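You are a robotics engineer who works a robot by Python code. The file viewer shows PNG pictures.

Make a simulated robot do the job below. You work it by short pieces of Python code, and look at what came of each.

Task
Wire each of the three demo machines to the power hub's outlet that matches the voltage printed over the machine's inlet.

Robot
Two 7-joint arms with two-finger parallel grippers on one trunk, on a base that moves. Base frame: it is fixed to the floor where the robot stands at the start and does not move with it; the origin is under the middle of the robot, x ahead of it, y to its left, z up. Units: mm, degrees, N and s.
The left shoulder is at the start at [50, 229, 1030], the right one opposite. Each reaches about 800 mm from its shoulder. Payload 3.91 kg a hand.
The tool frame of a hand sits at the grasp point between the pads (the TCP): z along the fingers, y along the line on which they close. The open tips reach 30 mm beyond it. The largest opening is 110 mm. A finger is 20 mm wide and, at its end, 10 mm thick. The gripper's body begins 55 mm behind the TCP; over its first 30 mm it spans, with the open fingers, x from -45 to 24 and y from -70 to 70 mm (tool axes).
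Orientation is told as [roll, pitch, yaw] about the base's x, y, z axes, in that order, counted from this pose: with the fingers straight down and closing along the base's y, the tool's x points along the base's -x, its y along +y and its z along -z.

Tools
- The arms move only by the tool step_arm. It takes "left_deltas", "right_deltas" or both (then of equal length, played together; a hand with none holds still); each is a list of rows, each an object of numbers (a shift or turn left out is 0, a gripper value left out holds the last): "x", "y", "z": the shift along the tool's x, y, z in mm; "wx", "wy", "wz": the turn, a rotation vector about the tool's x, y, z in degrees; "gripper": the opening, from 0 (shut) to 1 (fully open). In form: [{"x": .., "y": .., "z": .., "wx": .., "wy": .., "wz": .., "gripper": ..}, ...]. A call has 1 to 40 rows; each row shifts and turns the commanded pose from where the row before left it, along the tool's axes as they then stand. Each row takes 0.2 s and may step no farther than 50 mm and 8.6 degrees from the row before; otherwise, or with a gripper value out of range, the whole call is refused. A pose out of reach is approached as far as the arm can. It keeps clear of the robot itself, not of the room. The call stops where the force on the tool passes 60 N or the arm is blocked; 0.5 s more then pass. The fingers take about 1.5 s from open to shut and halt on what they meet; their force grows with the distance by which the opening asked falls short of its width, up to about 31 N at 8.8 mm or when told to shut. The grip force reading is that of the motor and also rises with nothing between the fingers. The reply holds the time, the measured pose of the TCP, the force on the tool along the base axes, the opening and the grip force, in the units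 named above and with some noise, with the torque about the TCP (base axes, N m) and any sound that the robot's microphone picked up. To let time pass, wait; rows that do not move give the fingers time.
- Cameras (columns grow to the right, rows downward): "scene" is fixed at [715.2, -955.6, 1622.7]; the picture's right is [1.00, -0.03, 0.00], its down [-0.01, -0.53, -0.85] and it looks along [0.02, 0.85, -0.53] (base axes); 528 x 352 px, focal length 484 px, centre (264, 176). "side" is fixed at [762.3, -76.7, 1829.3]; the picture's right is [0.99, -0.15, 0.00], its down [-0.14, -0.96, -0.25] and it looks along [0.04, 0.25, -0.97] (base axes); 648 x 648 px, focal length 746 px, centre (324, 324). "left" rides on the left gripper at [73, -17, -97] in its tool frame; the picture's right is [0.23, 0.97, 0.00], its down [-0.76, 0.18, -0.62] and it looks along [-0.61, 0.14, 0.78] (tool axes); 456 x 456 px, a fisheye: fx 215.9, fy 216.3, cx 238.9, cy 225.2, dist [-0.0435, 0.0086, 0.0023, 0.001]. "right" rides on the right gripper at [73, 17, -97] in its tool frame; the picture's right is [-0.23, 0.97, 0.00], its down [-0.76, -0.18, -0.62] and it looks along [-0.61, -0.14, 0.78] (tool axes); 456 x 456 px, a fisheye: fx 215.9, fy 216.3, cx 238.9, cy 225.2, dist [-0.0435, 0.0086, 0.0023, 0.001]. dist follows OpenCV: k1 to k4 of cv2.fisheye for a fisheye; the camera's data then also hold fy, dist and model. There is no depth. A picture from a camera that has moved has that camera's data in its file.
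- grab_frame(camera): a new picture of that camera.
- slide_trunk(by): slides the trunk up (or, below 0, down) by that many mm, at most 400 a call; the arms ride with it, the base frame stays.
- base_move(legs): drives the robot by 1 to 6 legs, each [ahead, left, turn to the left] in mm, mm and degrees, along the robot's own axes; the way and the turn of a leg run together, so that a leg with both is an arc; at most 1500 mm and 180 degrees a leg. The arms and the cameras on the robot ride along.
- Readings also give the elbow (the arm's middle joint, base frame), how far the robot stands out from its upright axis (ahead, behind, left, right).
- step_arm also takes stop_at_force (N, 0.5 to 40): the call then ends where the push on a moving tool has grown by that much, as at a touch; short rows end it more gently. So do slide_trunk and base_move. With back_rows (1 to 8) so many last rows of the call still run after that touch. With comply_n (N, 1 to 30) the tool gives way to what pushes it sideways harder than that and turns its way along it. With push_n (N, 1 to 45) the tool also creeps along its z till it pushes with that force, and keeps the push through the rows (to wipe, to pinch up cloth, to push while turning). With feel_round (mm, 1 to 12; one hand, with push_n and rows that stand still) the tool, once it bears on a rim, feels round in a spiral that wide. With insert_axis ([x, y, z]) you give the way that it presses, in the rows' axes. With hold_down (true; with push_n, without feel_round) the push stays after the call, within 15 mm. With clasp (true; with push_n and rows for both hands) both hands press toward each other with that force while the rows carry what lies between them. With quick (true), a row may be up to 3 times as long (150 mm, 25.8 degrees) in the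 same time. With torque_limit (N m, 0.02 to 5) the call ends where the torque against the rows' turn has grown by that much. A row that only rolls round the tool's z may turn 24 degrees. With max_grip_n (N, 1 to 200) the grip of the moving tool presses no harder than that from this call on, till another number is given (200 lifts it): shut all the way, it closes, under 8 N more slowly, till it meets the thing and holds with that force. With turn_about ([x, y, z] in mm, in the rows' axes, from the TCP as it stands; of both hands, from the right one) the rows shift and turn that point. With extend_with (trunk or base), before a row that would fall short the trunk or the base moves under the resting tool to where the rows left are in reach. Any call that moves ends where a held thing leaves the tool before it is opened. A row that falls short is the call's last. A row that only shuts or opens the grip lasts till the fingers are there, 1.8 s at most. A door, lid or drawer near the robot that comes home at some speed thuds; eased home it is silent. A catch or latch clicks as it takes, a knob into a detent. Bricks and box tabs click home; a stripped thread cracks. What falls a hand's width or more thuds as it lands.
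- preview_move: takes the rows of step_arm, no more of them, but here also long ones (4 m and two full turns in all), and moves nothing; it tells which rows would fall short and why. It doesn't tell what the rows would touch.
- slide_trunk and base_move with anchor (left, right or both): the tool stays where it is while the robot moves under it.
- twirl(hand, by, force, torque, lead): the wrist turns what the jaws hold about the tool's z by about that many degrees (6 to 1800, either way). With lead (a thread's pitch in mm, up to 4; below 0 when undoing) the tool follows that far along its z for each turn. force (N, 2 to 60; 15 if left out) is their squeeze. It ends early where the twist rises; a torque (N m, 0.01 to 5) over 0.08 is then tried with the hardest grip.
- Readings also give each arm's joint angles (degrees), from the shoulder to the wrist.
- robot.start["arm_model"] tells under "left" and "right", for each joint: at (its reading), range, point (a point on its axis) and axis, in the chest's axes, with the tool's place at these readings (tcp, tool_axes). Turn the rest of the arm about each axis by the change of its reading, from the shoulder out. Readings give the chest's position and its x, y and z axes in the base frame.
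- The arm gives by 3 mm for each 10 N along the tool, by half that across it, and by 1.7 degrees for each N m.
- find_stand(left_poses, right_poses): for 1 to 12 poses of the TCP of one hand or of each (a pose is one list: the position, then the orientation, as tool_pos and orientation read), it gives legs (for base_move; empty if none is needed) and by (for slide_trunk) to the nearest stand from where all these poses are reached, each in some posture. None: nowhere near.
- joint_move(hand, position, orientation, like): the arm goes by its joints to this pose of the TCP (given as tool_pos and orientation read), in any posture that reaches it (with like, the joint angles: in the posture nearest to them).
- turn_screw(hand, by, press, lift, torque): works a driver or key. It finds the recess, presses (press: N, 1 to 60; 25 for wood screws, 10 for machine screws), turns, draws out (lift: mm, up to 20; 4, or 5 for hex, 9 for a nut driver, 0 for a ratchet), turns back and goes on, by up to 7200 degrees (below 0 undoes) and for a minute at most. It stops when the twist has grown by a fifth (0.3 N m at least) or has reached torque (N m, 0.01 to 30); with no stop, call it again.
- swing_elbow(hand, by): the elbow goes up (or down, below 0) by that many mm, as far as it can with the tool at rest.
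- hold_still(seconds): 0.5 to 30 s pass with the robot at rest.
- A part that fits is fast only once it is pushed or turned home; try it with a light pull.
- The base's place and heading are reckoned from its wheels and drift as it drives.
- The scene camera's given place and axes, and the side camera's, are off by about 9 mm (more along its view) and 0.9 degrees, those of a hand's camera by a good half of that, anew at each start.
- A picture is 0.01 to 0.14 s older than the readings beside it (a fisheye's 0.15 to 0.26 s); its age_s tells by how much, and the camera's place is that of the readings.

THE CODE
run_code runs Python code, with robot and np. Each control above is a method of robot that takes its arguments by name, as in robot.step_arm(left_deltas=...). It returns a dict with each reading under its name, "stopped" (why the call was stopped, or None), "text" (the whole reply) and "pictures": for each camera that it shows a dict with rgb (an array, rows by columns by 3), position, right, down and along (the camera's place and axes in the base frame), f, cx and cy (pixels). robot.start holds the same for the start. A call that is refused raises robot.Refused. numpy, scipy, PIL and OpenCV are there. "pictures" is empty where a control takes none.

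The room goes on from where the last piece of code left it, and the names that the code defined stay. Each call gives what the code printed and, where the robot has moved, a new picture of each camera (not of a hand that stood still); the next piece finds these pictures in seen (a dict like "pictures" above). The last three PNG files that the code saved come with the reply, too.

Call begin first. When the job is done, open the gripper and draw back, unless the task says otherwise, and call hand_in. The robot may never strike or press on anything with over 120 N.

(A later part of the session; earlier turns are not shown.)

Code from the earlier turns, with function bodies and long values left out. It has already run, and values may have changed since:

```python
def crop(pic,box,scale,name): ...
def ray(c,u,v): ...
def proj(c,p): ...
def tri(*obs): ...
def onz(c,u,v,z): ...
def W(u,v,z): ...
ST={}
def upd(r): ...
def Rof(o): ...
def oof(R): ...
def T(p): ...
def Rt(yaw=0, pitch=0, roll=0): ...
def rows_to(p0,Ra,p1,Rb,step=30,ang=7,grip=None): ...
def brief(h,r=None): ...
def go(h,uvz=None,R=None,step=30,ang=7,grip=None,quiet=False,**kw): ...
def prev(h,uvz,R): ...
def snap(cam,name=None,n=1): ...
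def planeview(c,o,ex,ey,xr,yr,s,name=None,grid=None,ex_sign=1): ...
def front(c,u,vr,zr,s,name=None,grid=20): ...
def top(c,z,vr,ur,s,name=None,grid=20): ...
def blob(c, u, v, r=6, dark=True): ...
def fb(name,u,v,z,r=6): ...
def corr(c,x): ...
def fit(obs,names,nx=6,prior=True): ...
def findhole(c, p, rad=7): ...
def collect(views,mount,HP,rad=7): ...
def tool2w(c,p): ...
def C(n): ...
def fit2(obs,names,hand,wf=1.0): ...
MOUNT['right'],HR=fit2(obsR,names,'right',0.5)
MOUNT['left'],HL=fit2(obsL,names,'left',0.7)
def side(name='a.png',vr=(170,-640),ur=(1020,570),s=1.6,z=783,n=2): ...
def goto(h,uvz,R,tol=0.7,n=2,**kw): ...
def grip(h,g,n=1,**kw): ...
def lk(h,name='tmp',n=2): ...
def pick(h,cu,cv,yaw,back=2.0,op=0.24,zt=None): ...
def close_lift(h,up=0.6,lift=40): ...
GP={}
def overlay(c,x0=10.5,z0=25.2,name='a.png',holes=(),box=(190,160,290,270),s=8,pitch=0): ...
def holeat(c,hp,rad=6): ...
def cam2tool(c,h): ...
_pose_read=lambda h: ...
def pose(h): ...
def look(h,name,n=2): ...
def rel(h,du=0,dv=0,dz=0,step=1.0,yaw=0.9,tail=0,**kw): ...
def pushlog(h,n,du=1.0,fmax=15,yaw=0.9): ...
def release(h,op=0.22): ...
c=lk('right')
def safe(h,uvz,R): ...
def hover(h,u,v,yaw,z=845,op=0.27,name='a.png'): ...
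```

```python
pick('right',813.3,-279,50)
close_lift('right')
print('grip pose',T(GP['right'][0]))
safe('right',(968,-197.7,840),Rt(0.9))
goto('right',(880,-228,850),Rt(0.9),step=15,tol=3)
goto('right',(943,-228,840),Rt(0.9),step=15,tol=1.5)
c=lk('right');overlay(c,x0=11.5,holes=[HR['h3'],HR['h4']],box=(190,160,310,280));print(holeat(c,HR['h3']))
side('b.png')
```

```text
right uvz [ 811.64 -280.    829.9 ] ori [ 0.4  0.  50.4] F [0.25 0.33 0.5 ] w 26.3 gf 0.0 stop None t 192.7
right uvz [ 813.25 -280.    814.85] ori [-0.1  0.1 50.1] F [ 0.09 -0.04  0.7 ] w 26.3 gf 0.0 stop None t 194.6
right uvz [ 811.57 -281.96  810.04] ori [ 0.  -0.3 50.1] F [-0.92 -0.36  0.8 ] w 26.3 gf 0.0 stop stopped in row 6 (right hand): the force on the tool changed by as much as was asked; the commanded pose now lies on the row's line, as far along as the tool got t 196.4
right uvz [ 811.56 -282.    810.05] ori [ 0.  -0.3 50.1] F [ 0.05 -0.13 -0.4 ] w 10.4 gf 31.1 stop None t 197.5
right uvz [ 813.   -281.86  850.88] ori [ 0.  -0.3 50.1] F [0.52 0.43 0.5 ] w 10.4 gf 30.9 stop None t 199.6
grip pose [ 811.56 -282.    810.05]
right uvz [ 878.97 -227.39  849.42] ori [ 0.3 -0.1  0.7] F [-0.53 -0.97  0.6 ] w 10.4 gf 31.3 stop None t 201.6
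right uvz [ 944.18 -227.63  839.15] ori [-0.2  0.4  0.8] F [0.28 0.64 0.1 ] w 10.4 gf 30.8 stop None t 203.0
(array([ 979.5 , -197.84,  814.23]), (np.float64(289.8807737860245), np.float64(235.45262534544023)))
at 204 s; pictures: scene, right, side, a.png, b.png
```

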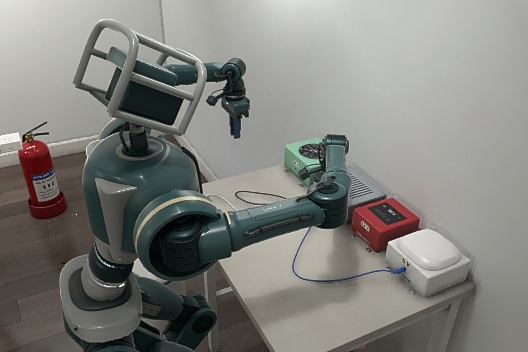

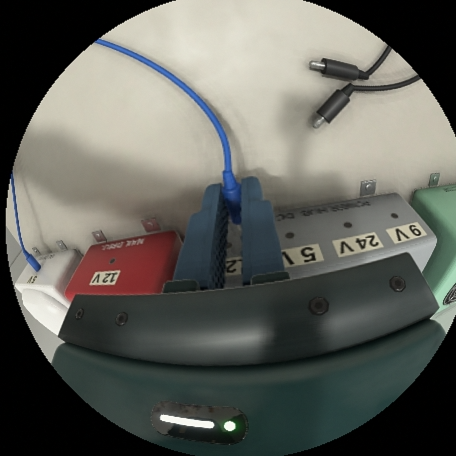

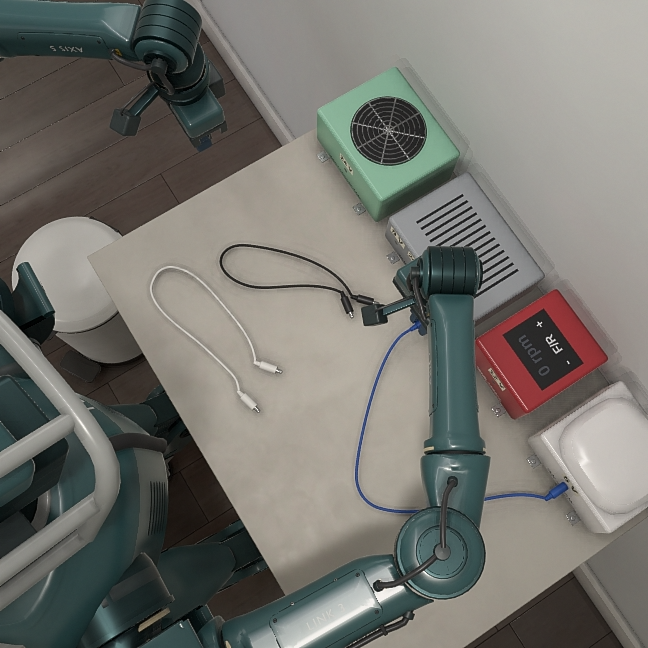

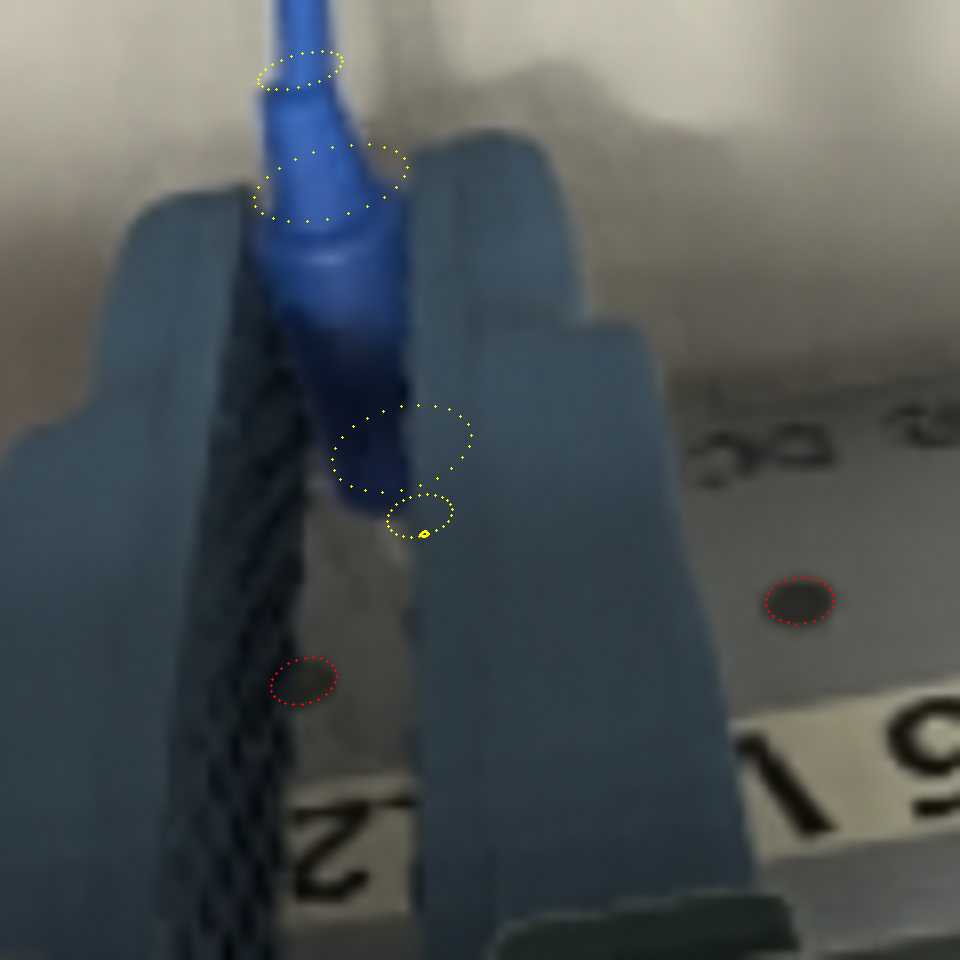

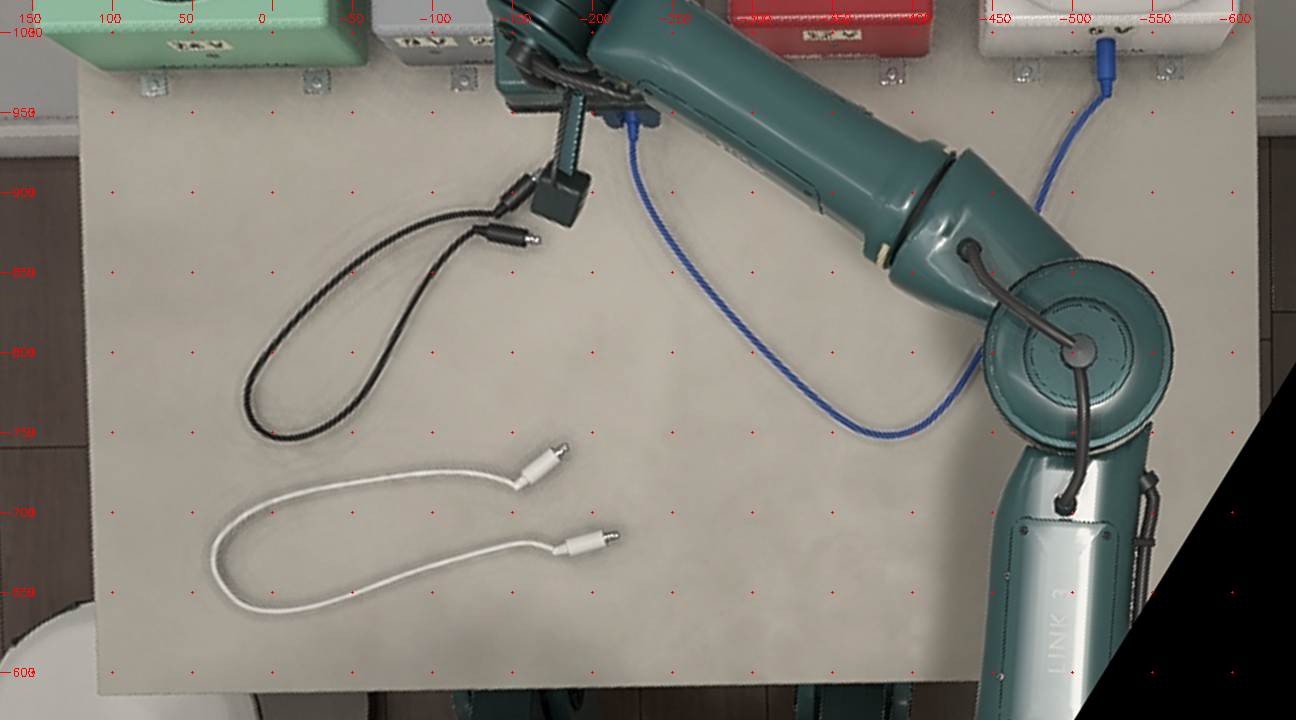

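```python
goto('right',(946,-197.9,839.8),Rt(0.9),step=8,tol=0.8)
r=rel('right',18,stop_at_force=4)
print(T(pose('right')[0]))
c=lk('right');overlay(c,x0=9,holes=[HR['h3']],name='b.png')
```

```text
right uvz [ 945.11 -196.97  838.52] ori [-0.1 -0.2  1.1] F [-0.12 -0.27 -1.1 ] w 10.4 gf 31.2 stop None t 206.0
right uvz [ 957.94 -198.43  838.8 ] ori [-0.1 -0.1  1. ] F [-0.11 -0.5  -0.3 ] w 10.4 gf 30.9 stop stopped in row 17 (right hand): the force on the tool changed by as much as was asked; the commanded pose now lies on the row's line, as far along as the tool got t 209.8
   > right joints allow a turn about the tool's z of: [300.0, -40.0]
   > stopped in row 17 (right hand): the force on the tool changed by as much as was asked; the commanded pose now lies on the row's line, as far along as the tool got
[ 957.94 -198.43  838.8 ]
at 210 s; pictures: scene, right, side, b.png
```

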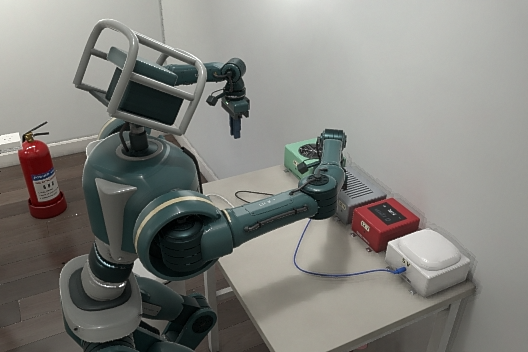

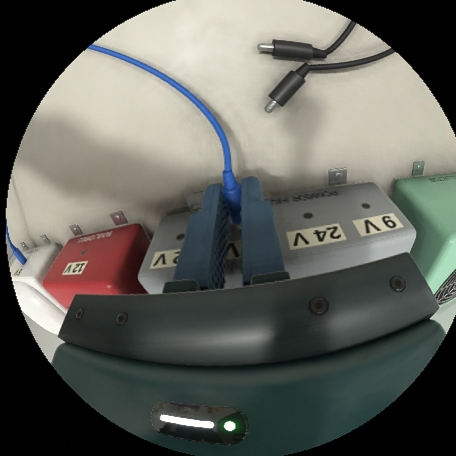

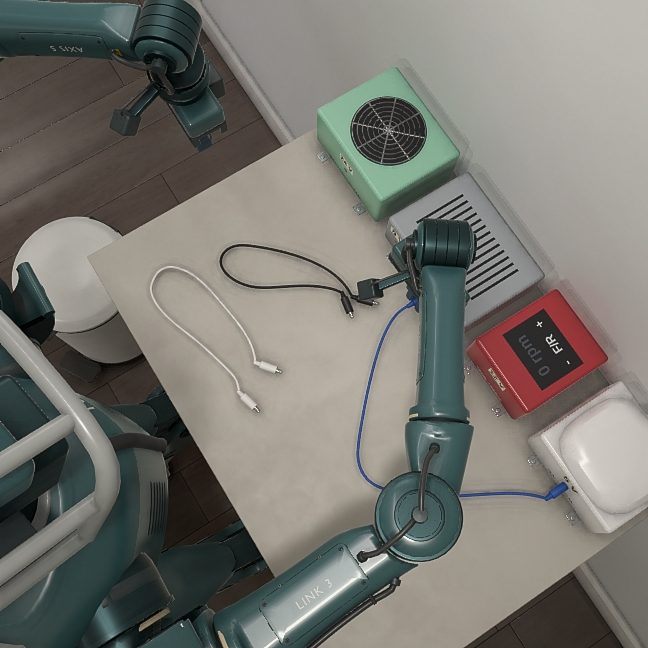

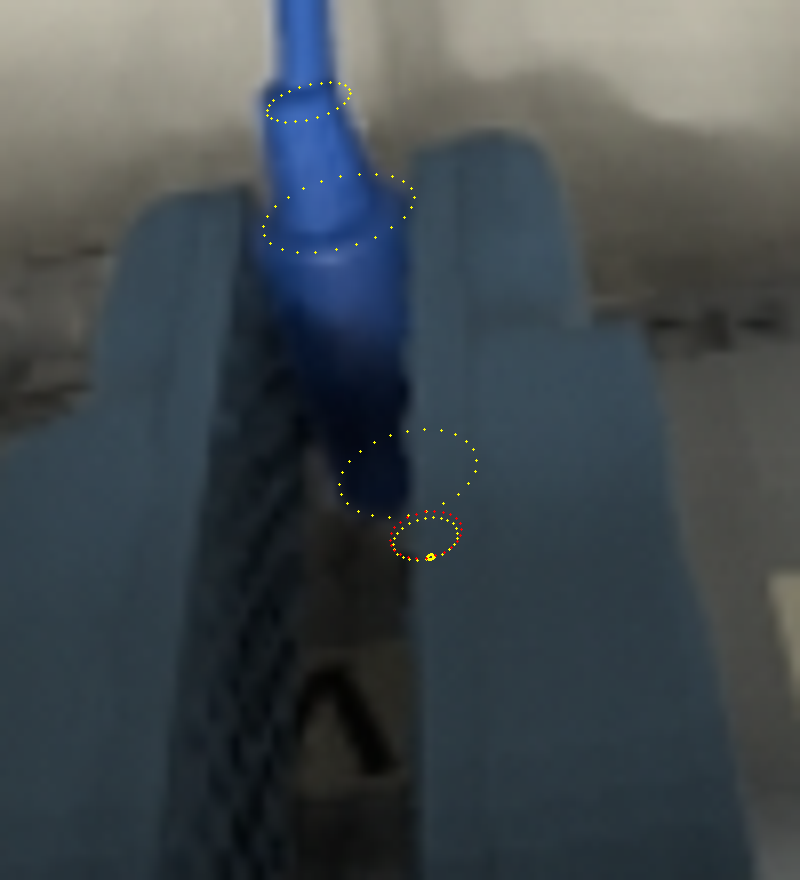

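```python
pushlog('right',16,fmax=13)
```

```text
0 [ 958.11 -197.06  837.93] F [-0.93 -2.87 -0.5 ] M [-0.07  0.03 -0.06] []
1 [ 958.72 -198.05  838.76] F [-3.82 -2.26  0.3 ] M [-0.04  0.07 -0.04] []
2 [ 958.73 -197.47  839.65] F [-4.87 -2.89  1.  ] M [-0.12  0.1  -0.09] []
3 [ 959.18 -197.44  839.7 ] F [-5.78 -3.48  0.9 ] M [-0.12  0.12 -0.07] []
4 [ 959.85 -197.12  839.35] F [-7.69 -3.62  0.5 ] M [-0.09  0.18 -0.01] []
5 [ 960.17 -197.08  839.32] F [-8.39 -3.97  1.9 ] M [-0.09  0.17 -0.1 ] []
6 [ 960.86 -196.81  839.35] F [-10.59  -4.     1.  ] M [-0.13  0.24 -0.09] []
7 [ 962.76 -197.16  838.89] F [-7.58 -2.36 -0.3 ] M [-0.06  0.2  -0.05] []
8 [ 963.25 -197.15  838.89] F [-7.71 -2.41  1.5 ] M [-0.1   0.15 -0.05] ['heard: snap']
9 [ 964.   -197.89  839.16] F [-8.04 -2.92  0.5 ] M [-0.09  0.19 -0.03] []
10 [ 964.34 -197.92  839.2 ] F [-10.18  -3.08   0.2 ] M [-0.07  0.18 -0.12] []
11 [ 964.36 -196.81  839.49] F [-12.76  -5.23   1.2 ] M [-0.12  0.26 -0.1 ] []
12 [ 964.36 -196.84  839.52] F [-14.93  -4.94   1.4 ] M [-0.12  0.26 -0.15] []
at 222 s; pictures: scene, right, side
```

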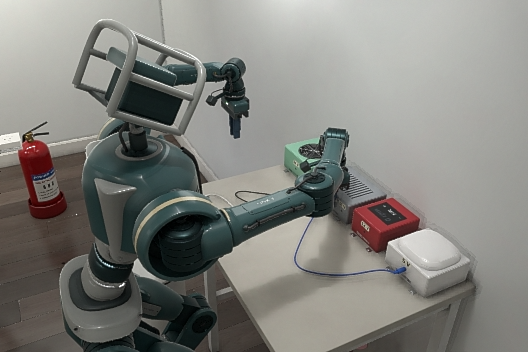

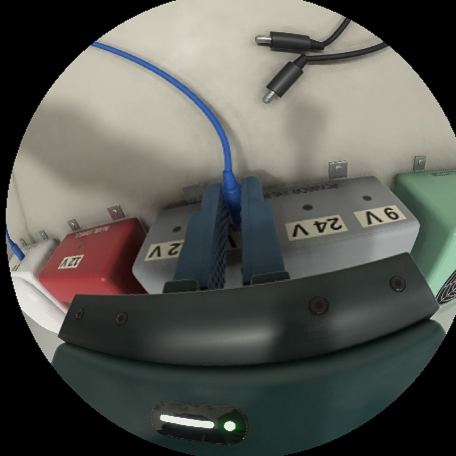

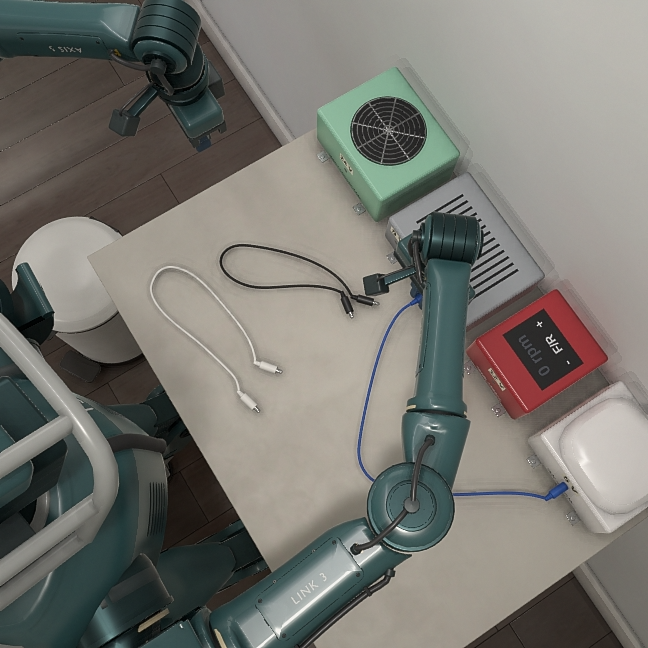

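```python
def tug_release(h,op=0.22):
    print('pull')
    for i in range(14):
        pushlog(h,1,du=-0.8)
        if T(ST[h+'_wrist_force'])[0]>2.0: break
    print('reseat')
    pushlog(h,8,fmax=7);pushlog(h,2,du=-1)
    release(h,op)
rel('right',0,-1.0,0,tail=2)
tug_release('right')
go('right',(860,-380,930),Rt(0),grip=0.6)
c=lk('right');crop(c,(100,130,440,300),3.5,'b.png')
side('a.png')
```

```text
right uvz [ 964.22 -197.19  838.93] ori [-0.3  0.8  1.2] F [-14.79  -2.38   1.2 ] w 10.4 gf 30.7 stop None t 223.0
   > right joints allow a turn about the tool's z of: [300.0, -40.0]
pull
0 [ 964.14 -197.21  838.89] F [-12.39  -2.88  -0.2 ] M [-0.06  0.26 -0.09] []
0 [ 964.15 -197.2   838.89] F [-13.56  -1.82   0.7 ] M [-0.09  0.25 -0.04] []
0 [ 964.77 -196.56  839.42] F [-10.97  -3.39   0.6 ] M [-0.07  0.27 -0.05] []
0 [ 964.75 -197.21  839.  ] F [-7.73 -1.97  0.  ] M [-0.04  0.15 -0.05] []
0 [ 964.75 -197.19  838.98] F [-5.39 -1.35  0.3 ] M [-0.04  0.15 -0.01] []
0 [ 963.87 -197.96  839.57] F [-2.28  0.78 -0.2 ] M [0.03 0.11 0.01] []
0 [ 963.87 -197.96  839.58] F [-2.42  0.95 -1.  ] M [ 0.    0.05 -0.04] []
0 [ 963.74 -197.3   838.46] F [ 2.32  1.82 -0.1 ] M [0.07 0.   0.07] []
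reseat
0 [ 964.67 -197.79  839.6 ] F [-2.59 -0.18 -0.9 ] M [0.03 0.09 0.  ] []
1 [ 963.96 -197.49  839.56] F [-6.14 -0.81 -1.4 ] M [0.   0.15 0.  ] []
2 [ 964.06 -197.53  839.59] F [-6.88 -0.27  0.3 ] M [-0.04  0.18  0.  ] []
3 [ 964.75 -196.73  839.36] F [-9.89 -0.92  0.5 ] M [-0.01  0.22 -0.04] []
0 [ 964.73 -196.72  839.38] F [-6.81  0.14 -1.  ] M [-0.    0.2  -0.05] []
1 [ 964.67 -197.55  838.96] F [-4.73  2.17 -2.4 ] M [0.01 0.15 0.01] []
right uvz [ 964.75 -197.78  839.03] ori [0.  0.3 1.1] F [-0.25 -0.33 -0.1 ] w 24.4 gf 0.1 stop None t 236.6
right uvz [ 961.35 -196.45  842.74] ori [-0.2 -0.2  1. ] F [0.11 1.26 0.1 ] w 24.4 gf 0.0 stop None t 237.5
   > right joints allow a turn about the tool's z of: [300.0, -40.0]
right uvz [ 949.52 -198.3   887.57] ori [-0.1 -0.2  1.1] F [ 0.31 -0.03 -0.1 ] w 24.4 gf 0.0 stop None t 239.0
   > right joints allow a turn about the tool's z of: [300.0, -40.0]
right uvz [ 860.41 -380.53  931.13] ori [0.2 0.  0.1] F [ 0.22 -0.75 -0.4 ] w 65.6 gf 0.1 stop None t 240.9
   > right joints allow a turn about the tool's z of: [310.0, -50.0]
at 241 s; pictures: scene, right, side, b.png, a.png
```

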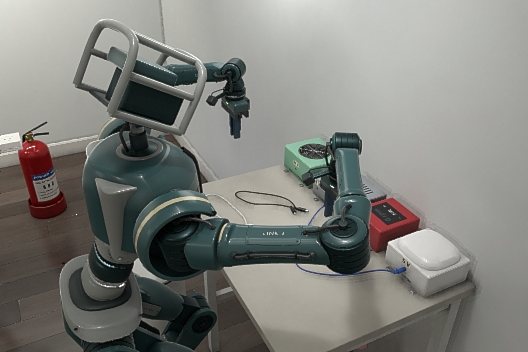

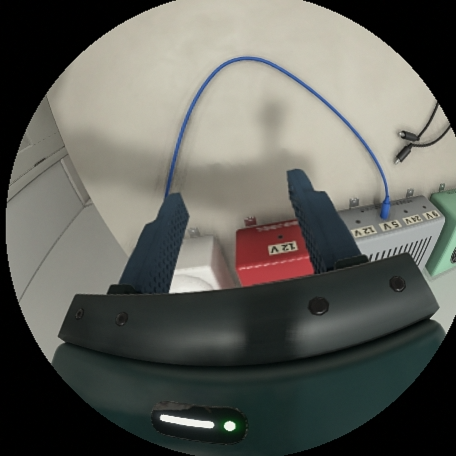

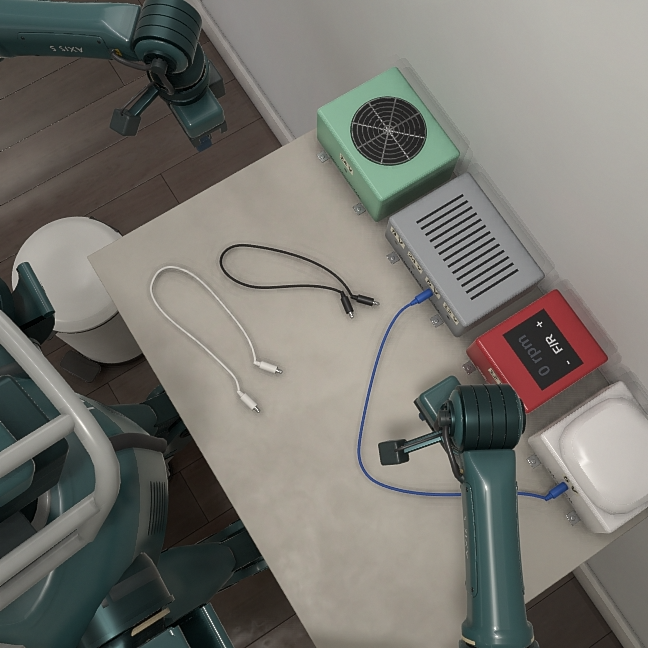

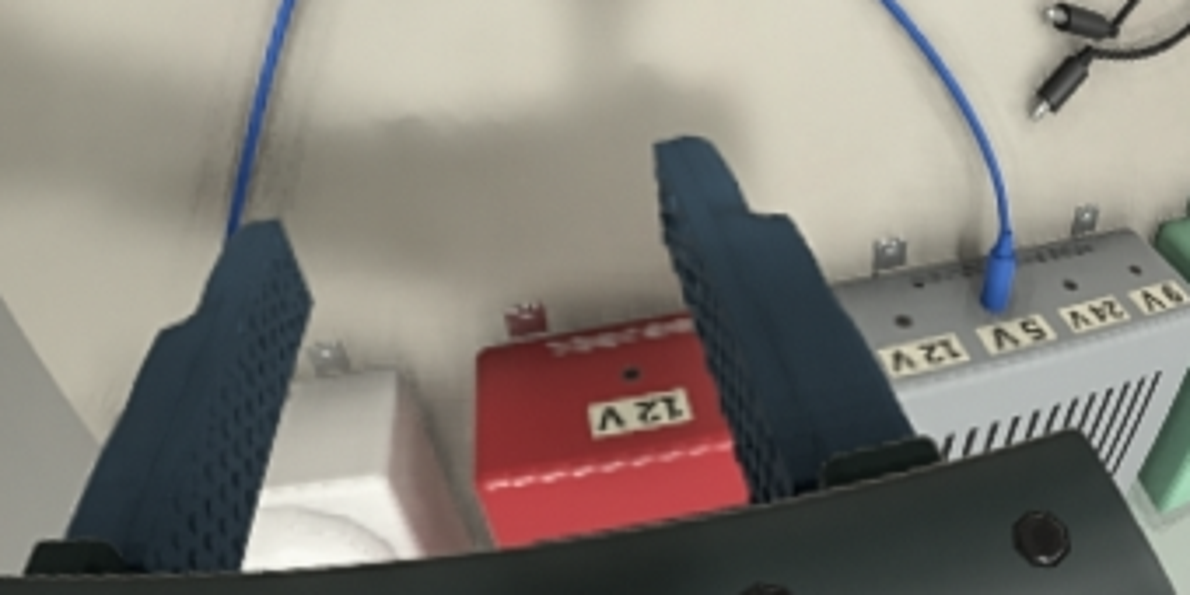

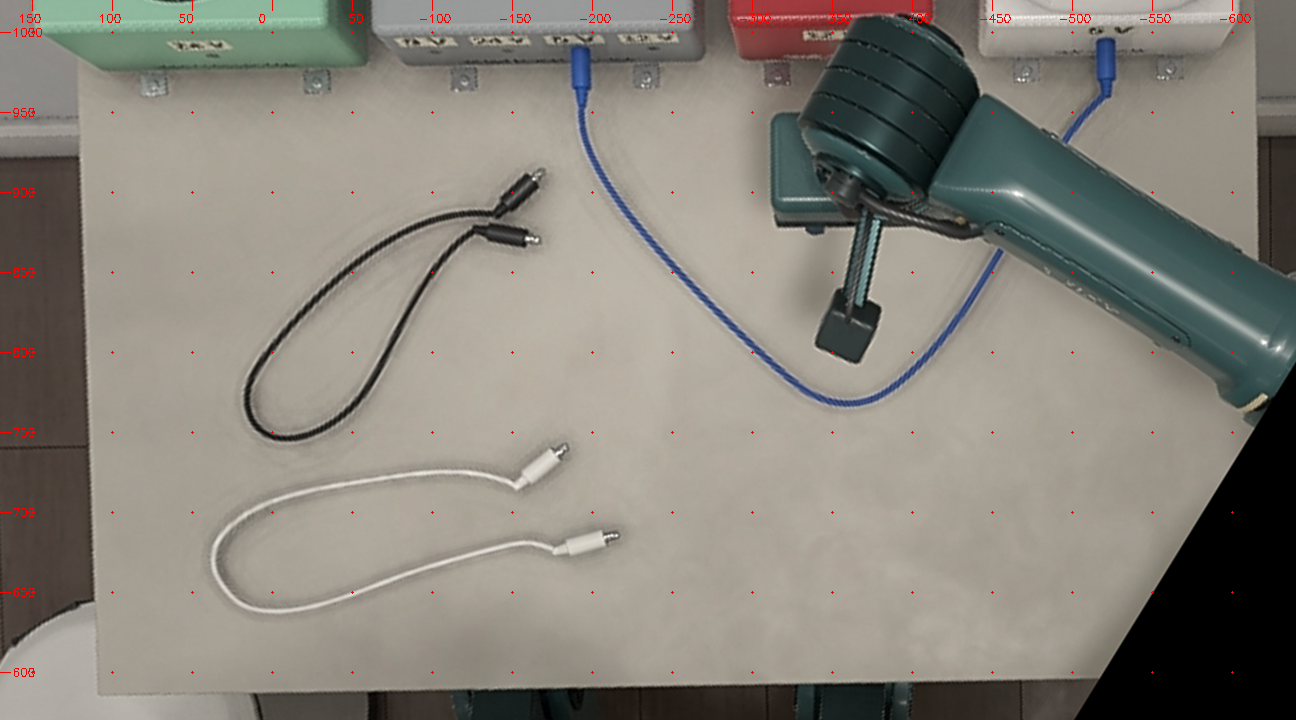

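```python
go('right',(830,-500,950),Rt(0))
go('left',(860,-80,900),Rt(-20))
prev('left',(899,-154,845),Rt(-47))
hover('left',897,-152,-47,op=0.2)
```

```text
right uvz [ 827.88 -501.21  948.75] ori [ 0.2 -0.5  0. ] F [-0.53  0.78  0.4 ] w 65.6 gf 0.0 stop None t 242.8
   > right joints allow a turn about the tool's z of: [300.0, -40.0]
left uvz [859.67 -81.37 899.85] ori [  0.2   0.1 -20. ] F [-0.1   0.26  0.8 ] w 16.3 gf 0.1 stop None t 244.9
   > left joints allow a turn about the tool's z of: [30.0, -320.0]
every row is in reach
left uvz [ 897.16 -152.25  845.76] ori [  0.   -0.1 -46.9] F [ 0.02 -0.45 -1.1 ] w 22.3 gf 0.2 stop None t 246.7
at 247 s; pictures: scene, right, left, side, a.png
```

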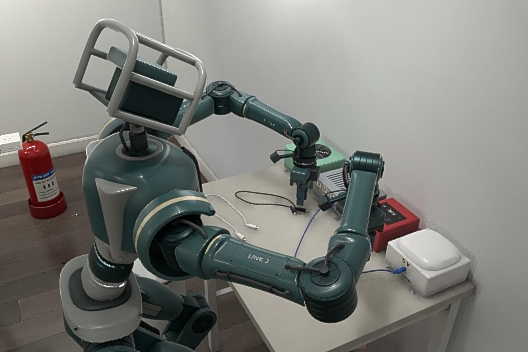

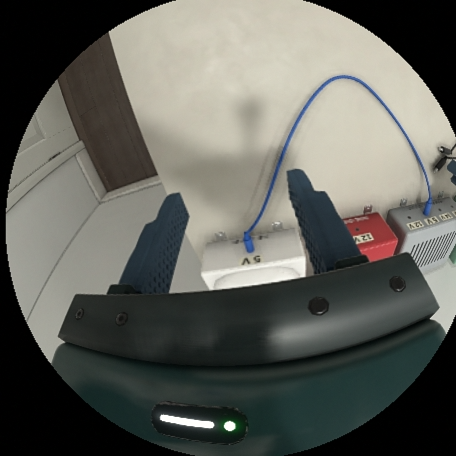

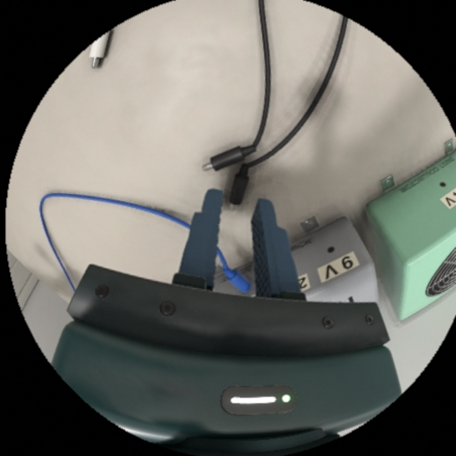

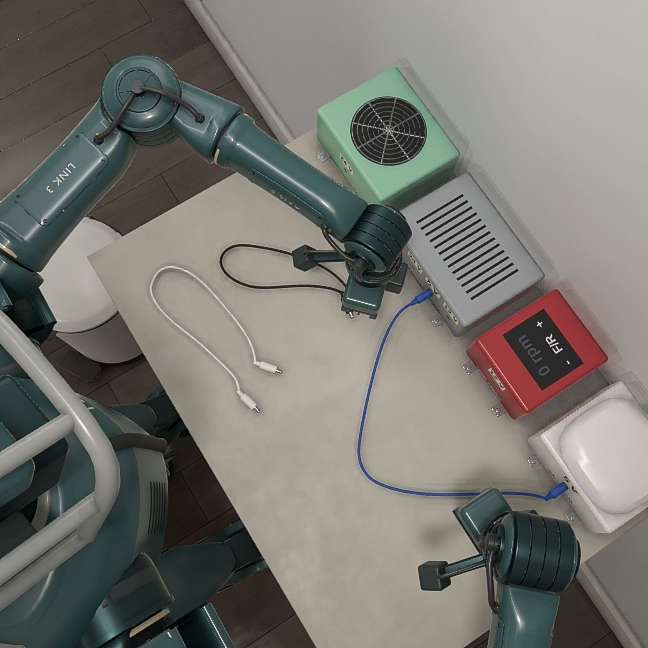

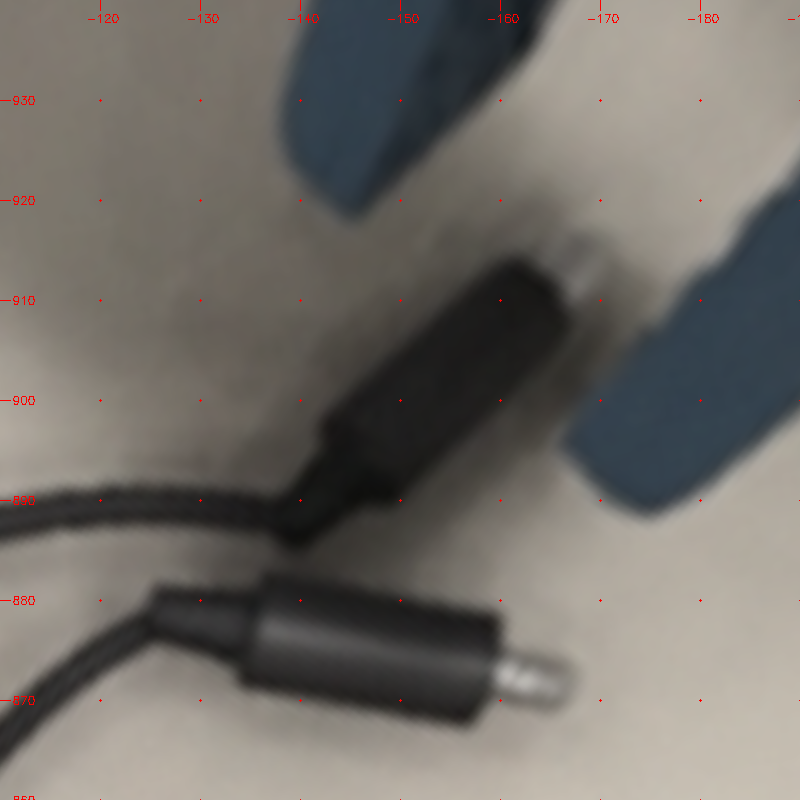

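```python
pick('left',901.3,-154.5,-46,back=1.0,op=0.165)
c=lk('left');top(c,785.3,(-110,-190),(940,860),10,'a.png',10)
overlay(c,x0=11,name='b.png')
```

```text
left uvz [ 901.47 -155.25  830.24] ori [  0.   -0.1 -45.9] F [-0.32 -0.73 -0.1 ] w 18.4 gf 0.0 stop None t 248.9
left uvz [ 901.   -155.71  815.75] ori [  0.    0.  -45.8] F [0.84 0.18 0.8 ] w 18.4 gf 0.1 stop None t 251.3
left uvz [ 900.15 -154.04  811.06] ori [ -0.1  -0.1 -46.4] F [-0.04 -0.09  0.5 ] w 18.4 gf 0.3 stop stopped in row 8 (left hand): the force on the tool changed by as much as was asked; the commanded pose now lies on the row's line, as far along as the tool got t 253.3
at 254 s; pictures: scene, left, side, a.png, b.png
```

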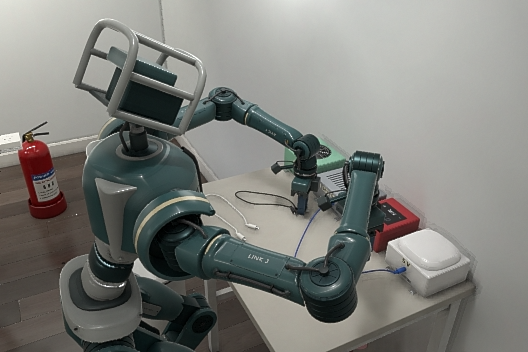

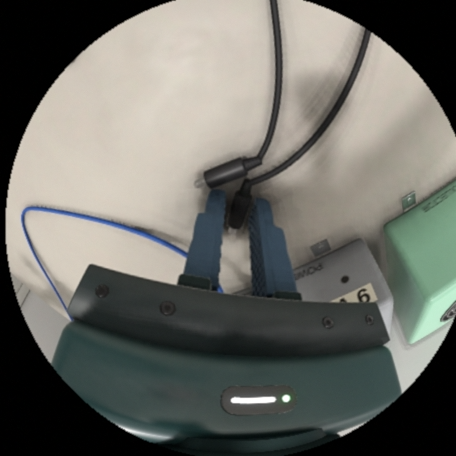

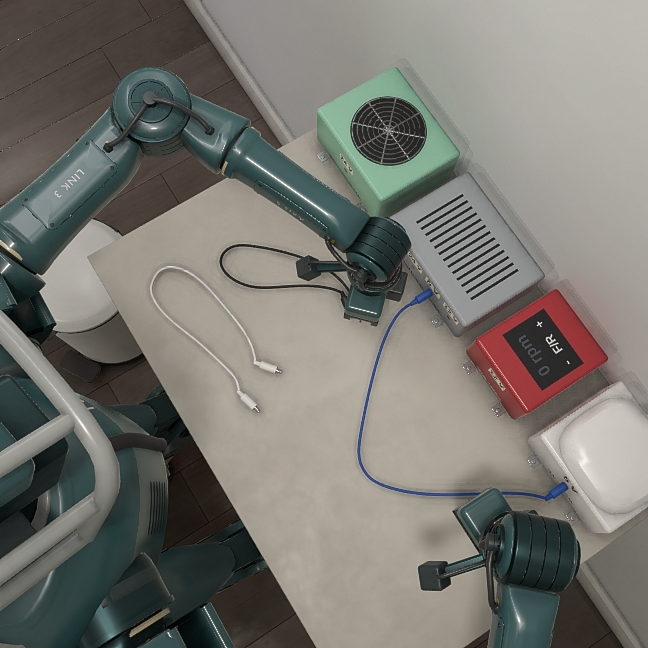

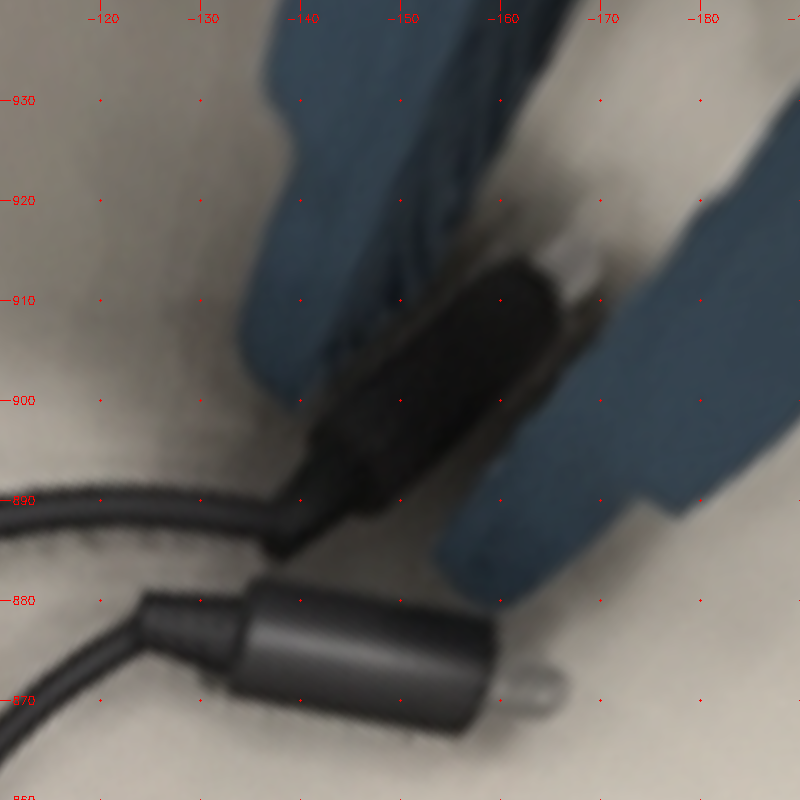

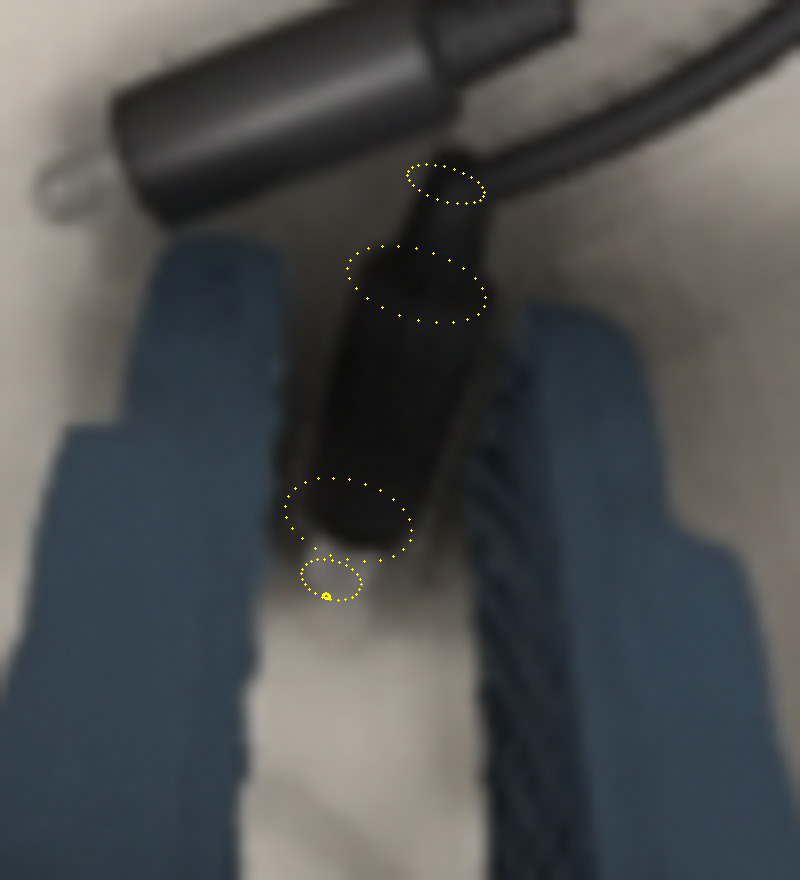

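```python
upd(robot.step_arm(left_deltas=[{'x':1.0,'z':-0.5}]))
close_lift('left',up=0.1)
print('grip pose',T(GP['left'][0]))
safe('left',(965,24,840),Rt(0.9))
goto('left',(905,-20,850),Rt(0.9),step=12,tol=3)
goto('left',(938,54,840),Rt(0.9),step=12,tol=1.5)
c=lk('left');overlay(c,x0=11,holes=[HL['g']],box=(160,160,280,280));print(holeat(c,HL['g']))
side('b.png')
```

```text
left uvz [ 898.81 -152.48  810.58] ori [  0.4   0.2 -46.4] F [ 0.21 -0.53  0.3 ] w 10.8 gf 31.2 stop None t 255.5
left uvz [ 898.55 -152.88  851.34] ori [  0.4   0.2 -46.5] F [-0.04 -0.09 -0.2 ] w 10.8 gf 31.3 stop None t 257.5
grip pose [ 898.81 -152.48  810.58]
left uvz [905.85 -20.36 849.05] ori [ 0.  -0.1  0.7] F [ 0.21 -0.53  1.1 ] w 10.8 gf 31.2 stop None t 260.7
left uvz [939.12  53.91 840.08] ori [-0.2 -0.1  0.8] F [-0.43  0.52  0.6 ] w 10.8 gf 31.3 stop None t 263.7
(array([976.47,  25.11, 815.81]), (np.float64(188.58027672627597), np.float64(243.20565200365488)))
at 264 s; pictures: scene, left, side, a.png, b.png
```

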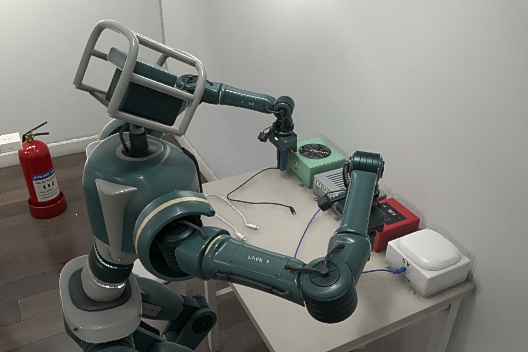

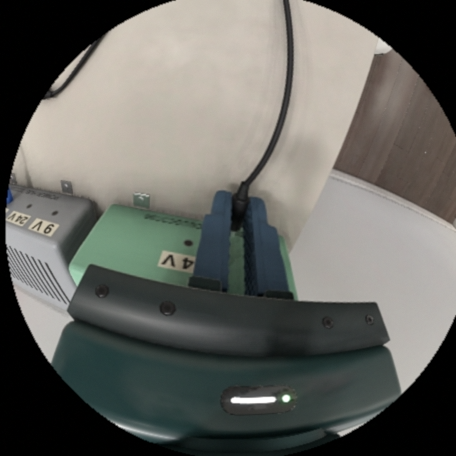

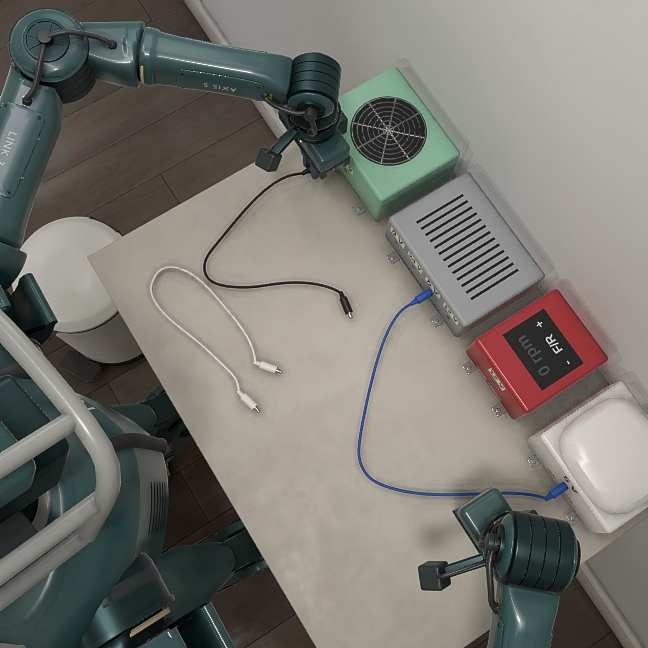

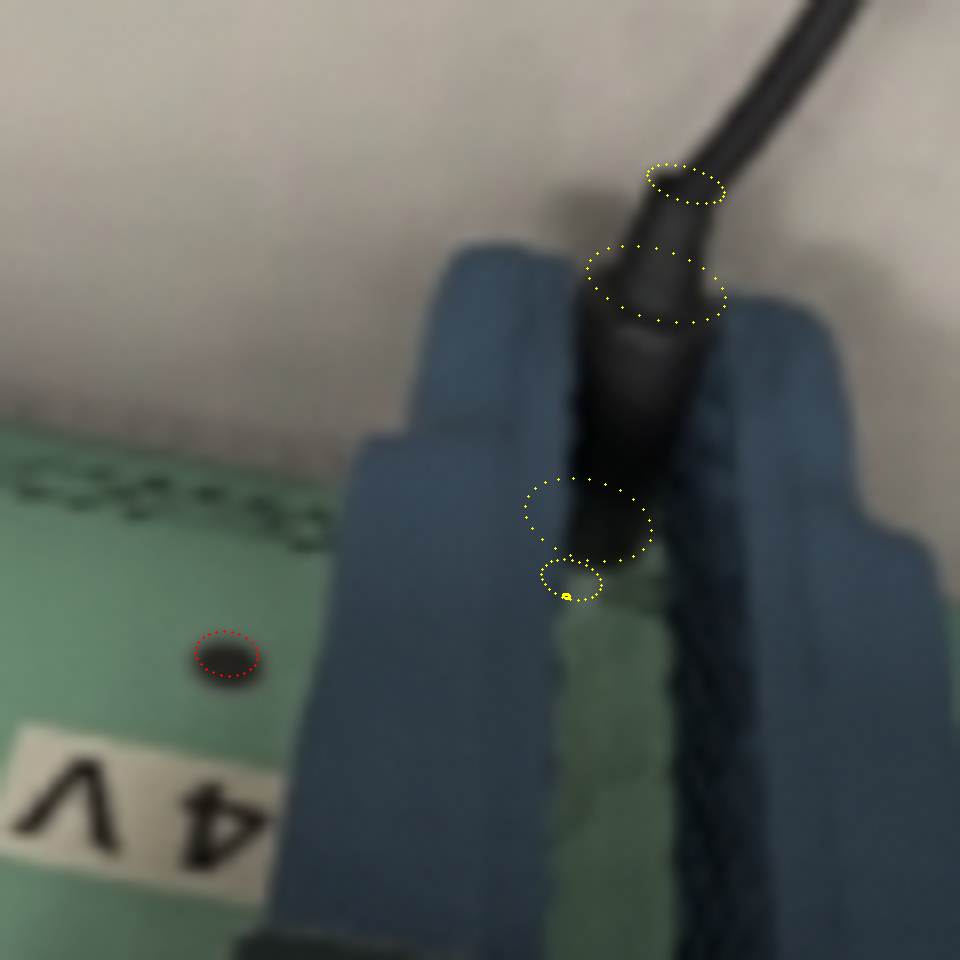

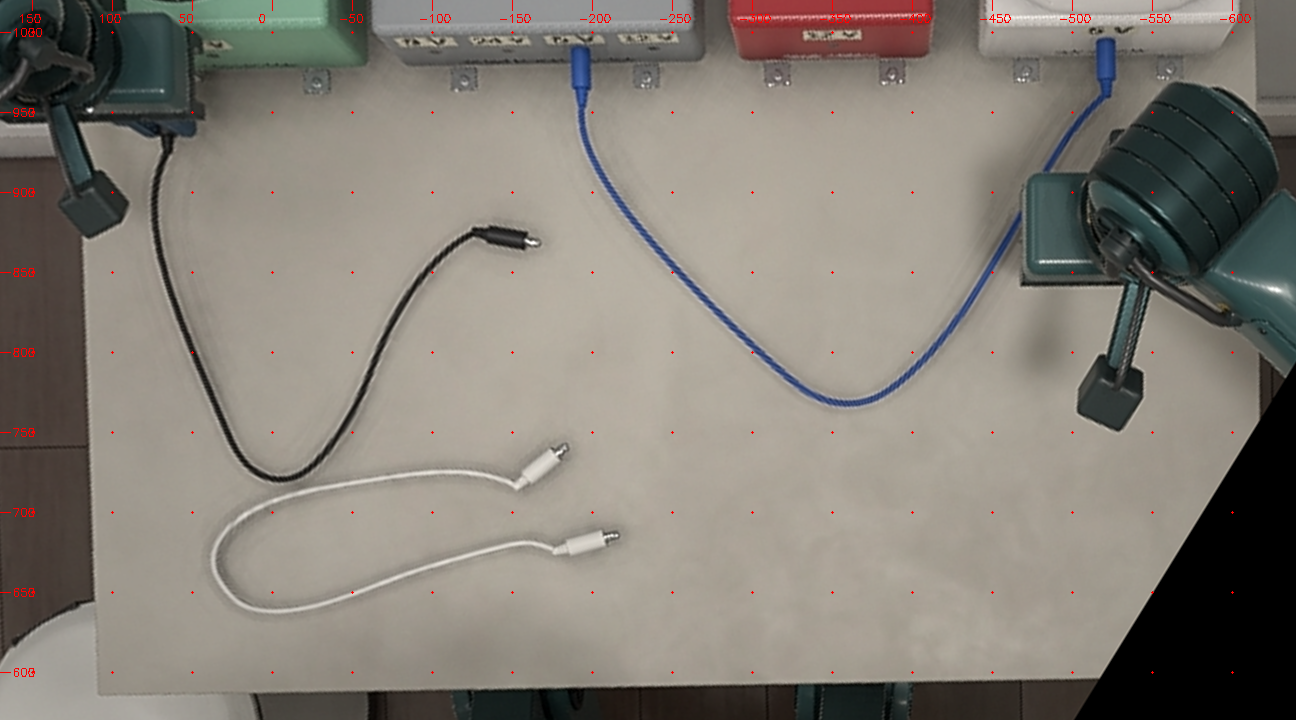

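```python
goto('left',(945,25.0,840.4),Rt(0.9),step=8,tol=0.8)
r=rel('left',18,stop_at_force=4)
c=lk('left');overlay(c,x0=10.3,holes=[HL['g']],name='b.png')
```

```text
left uvz [946.21  25.46 840.88] ori [0.4 0.2 1.3] F [-0.61 -0.39 -0.7 ] w 10.8 gf 30.9 stop None t 266.3
left uvz [954.34  23.82 840.19] ori [0.4 0.2 1.2] F [-0.62 -0.93 -1.6 ] w 10.8 gf 31.1 stop stopped in row 12 (left hand): the force on the tool changed by as much as was asked; the commanded pose now lies on the row's line, as far along as the tool got t 269.2
   > left joints allow a turn about the tool's z of: [30.0, -320.0]
   > stopped in row 12 (left hand): the force on the tool changed by as much as was asked; the commanded pose now lies on the row's line, as far along as the tool got
at 270 s; pictures: scene, left, side, b.png
```

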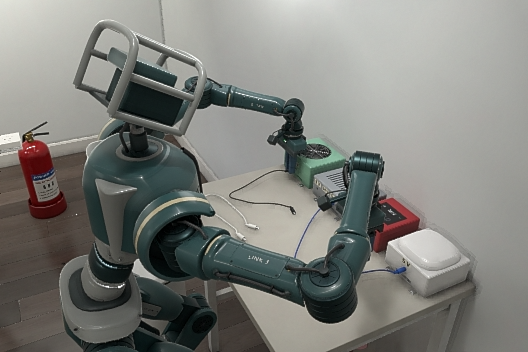

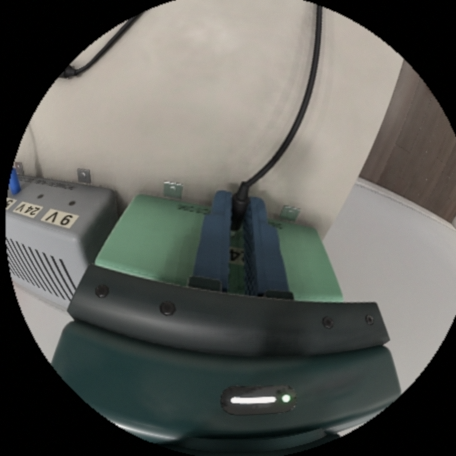

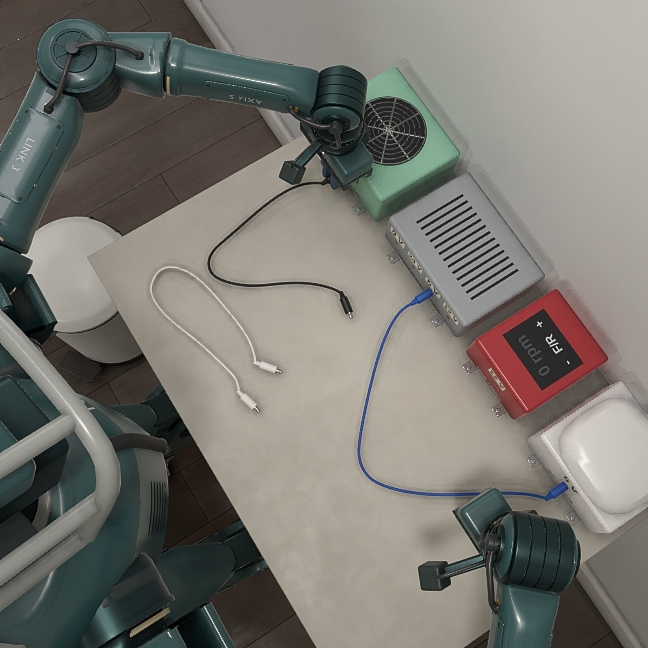

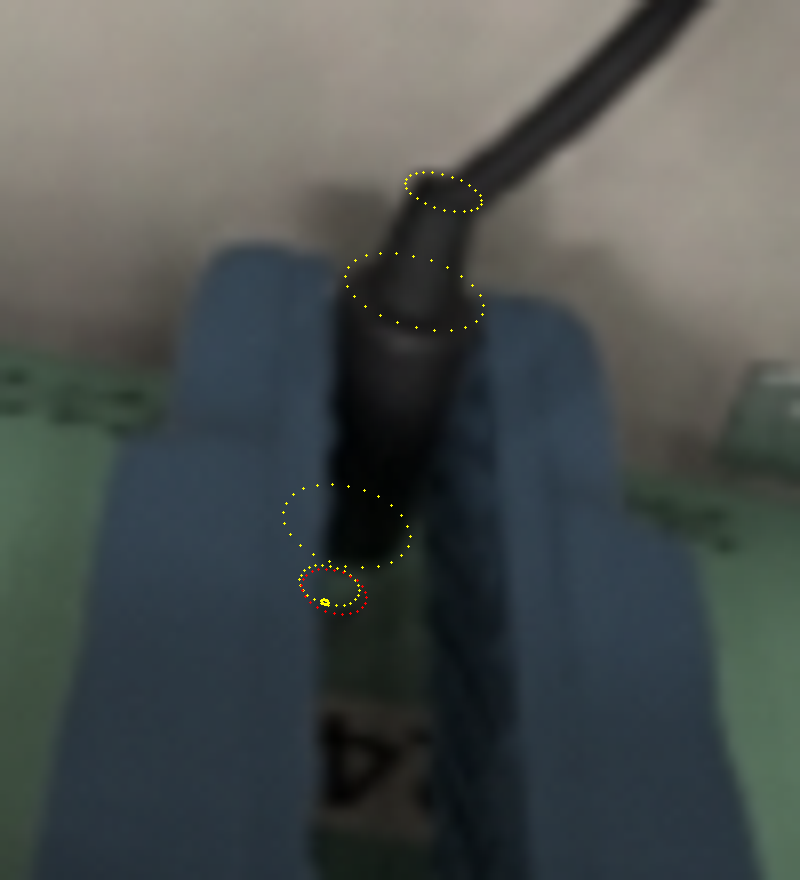

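```python
pushlog('left',16,fmax=13)
```

```text
0 [956.47  23.73 839.67] F [-1.94 -1.44  0.3 ] M [-0.05  0.02 -0.03] []
1 [956.47  23.73 839.66] F [-1.72 -2.19  0.  ] M [-0.06  0.04 -0.01] []
2 [956.44  24.04 840.56] F [-3.21 -2.09  1.  ] M [-0.09  0.09 -0.02] []
3 [956.58  23.96 840.2 ] F [-4.51 -1.08  0.2 ] M [-0.05  0.14 -0.04] []
4 [957.76  24.45 840.19] F [-4.3 -2.6 -1.3] M [-0.07  0.15 -0.05] []
5 [957.95  24.62 841.05] F [-6.07 -2.15 -1.5 ] M [-0.05  0.16 -0.07] []
6 [957.95  24.63 841.05] F [-6.42 -1.45 -1.6 ] M [-0.05  0.19 -0.02] []
7 [958.29  24.32 839.96] F [-8.06 -3.46 -1.4 ] M [-0.08  0.26 -0.06] []
8 [959.15  23.95 840.89] F [-10.85  -2.35   0.  ] M [-0.08  0.24 -0.07] []
9 [960.88  23.23 840.69] F [-8.17 -2.21  0.1 ] M [-0.07  0.21 -0.05] []
10 [962.21  24.01 840.4 ] F [-8.07 -1.49  0.  ] M [0.01 0.19 0.  ] []
11 [962.71  23.97 839.48] F [-8.43  0.19 -0.5 ] M [-0.03  0.18 -0.03] ['heard: snap']
12 [963.26  23.85 840.  ] F [-8.7  -0.67 -1.  ] M [-0.02  0.22 -0.03] []
13 [963.26  23.86 840.  ] F [-11.72  -0.34   1.3 ] M [-0.01  0.25 -0.01] []
14 [963.6   24.79 839.41] F [-15.29  -1.28   1.3 ] M [-0.08  0.27 -0.04] []
at 283 s; pictures: scene, left, side
```

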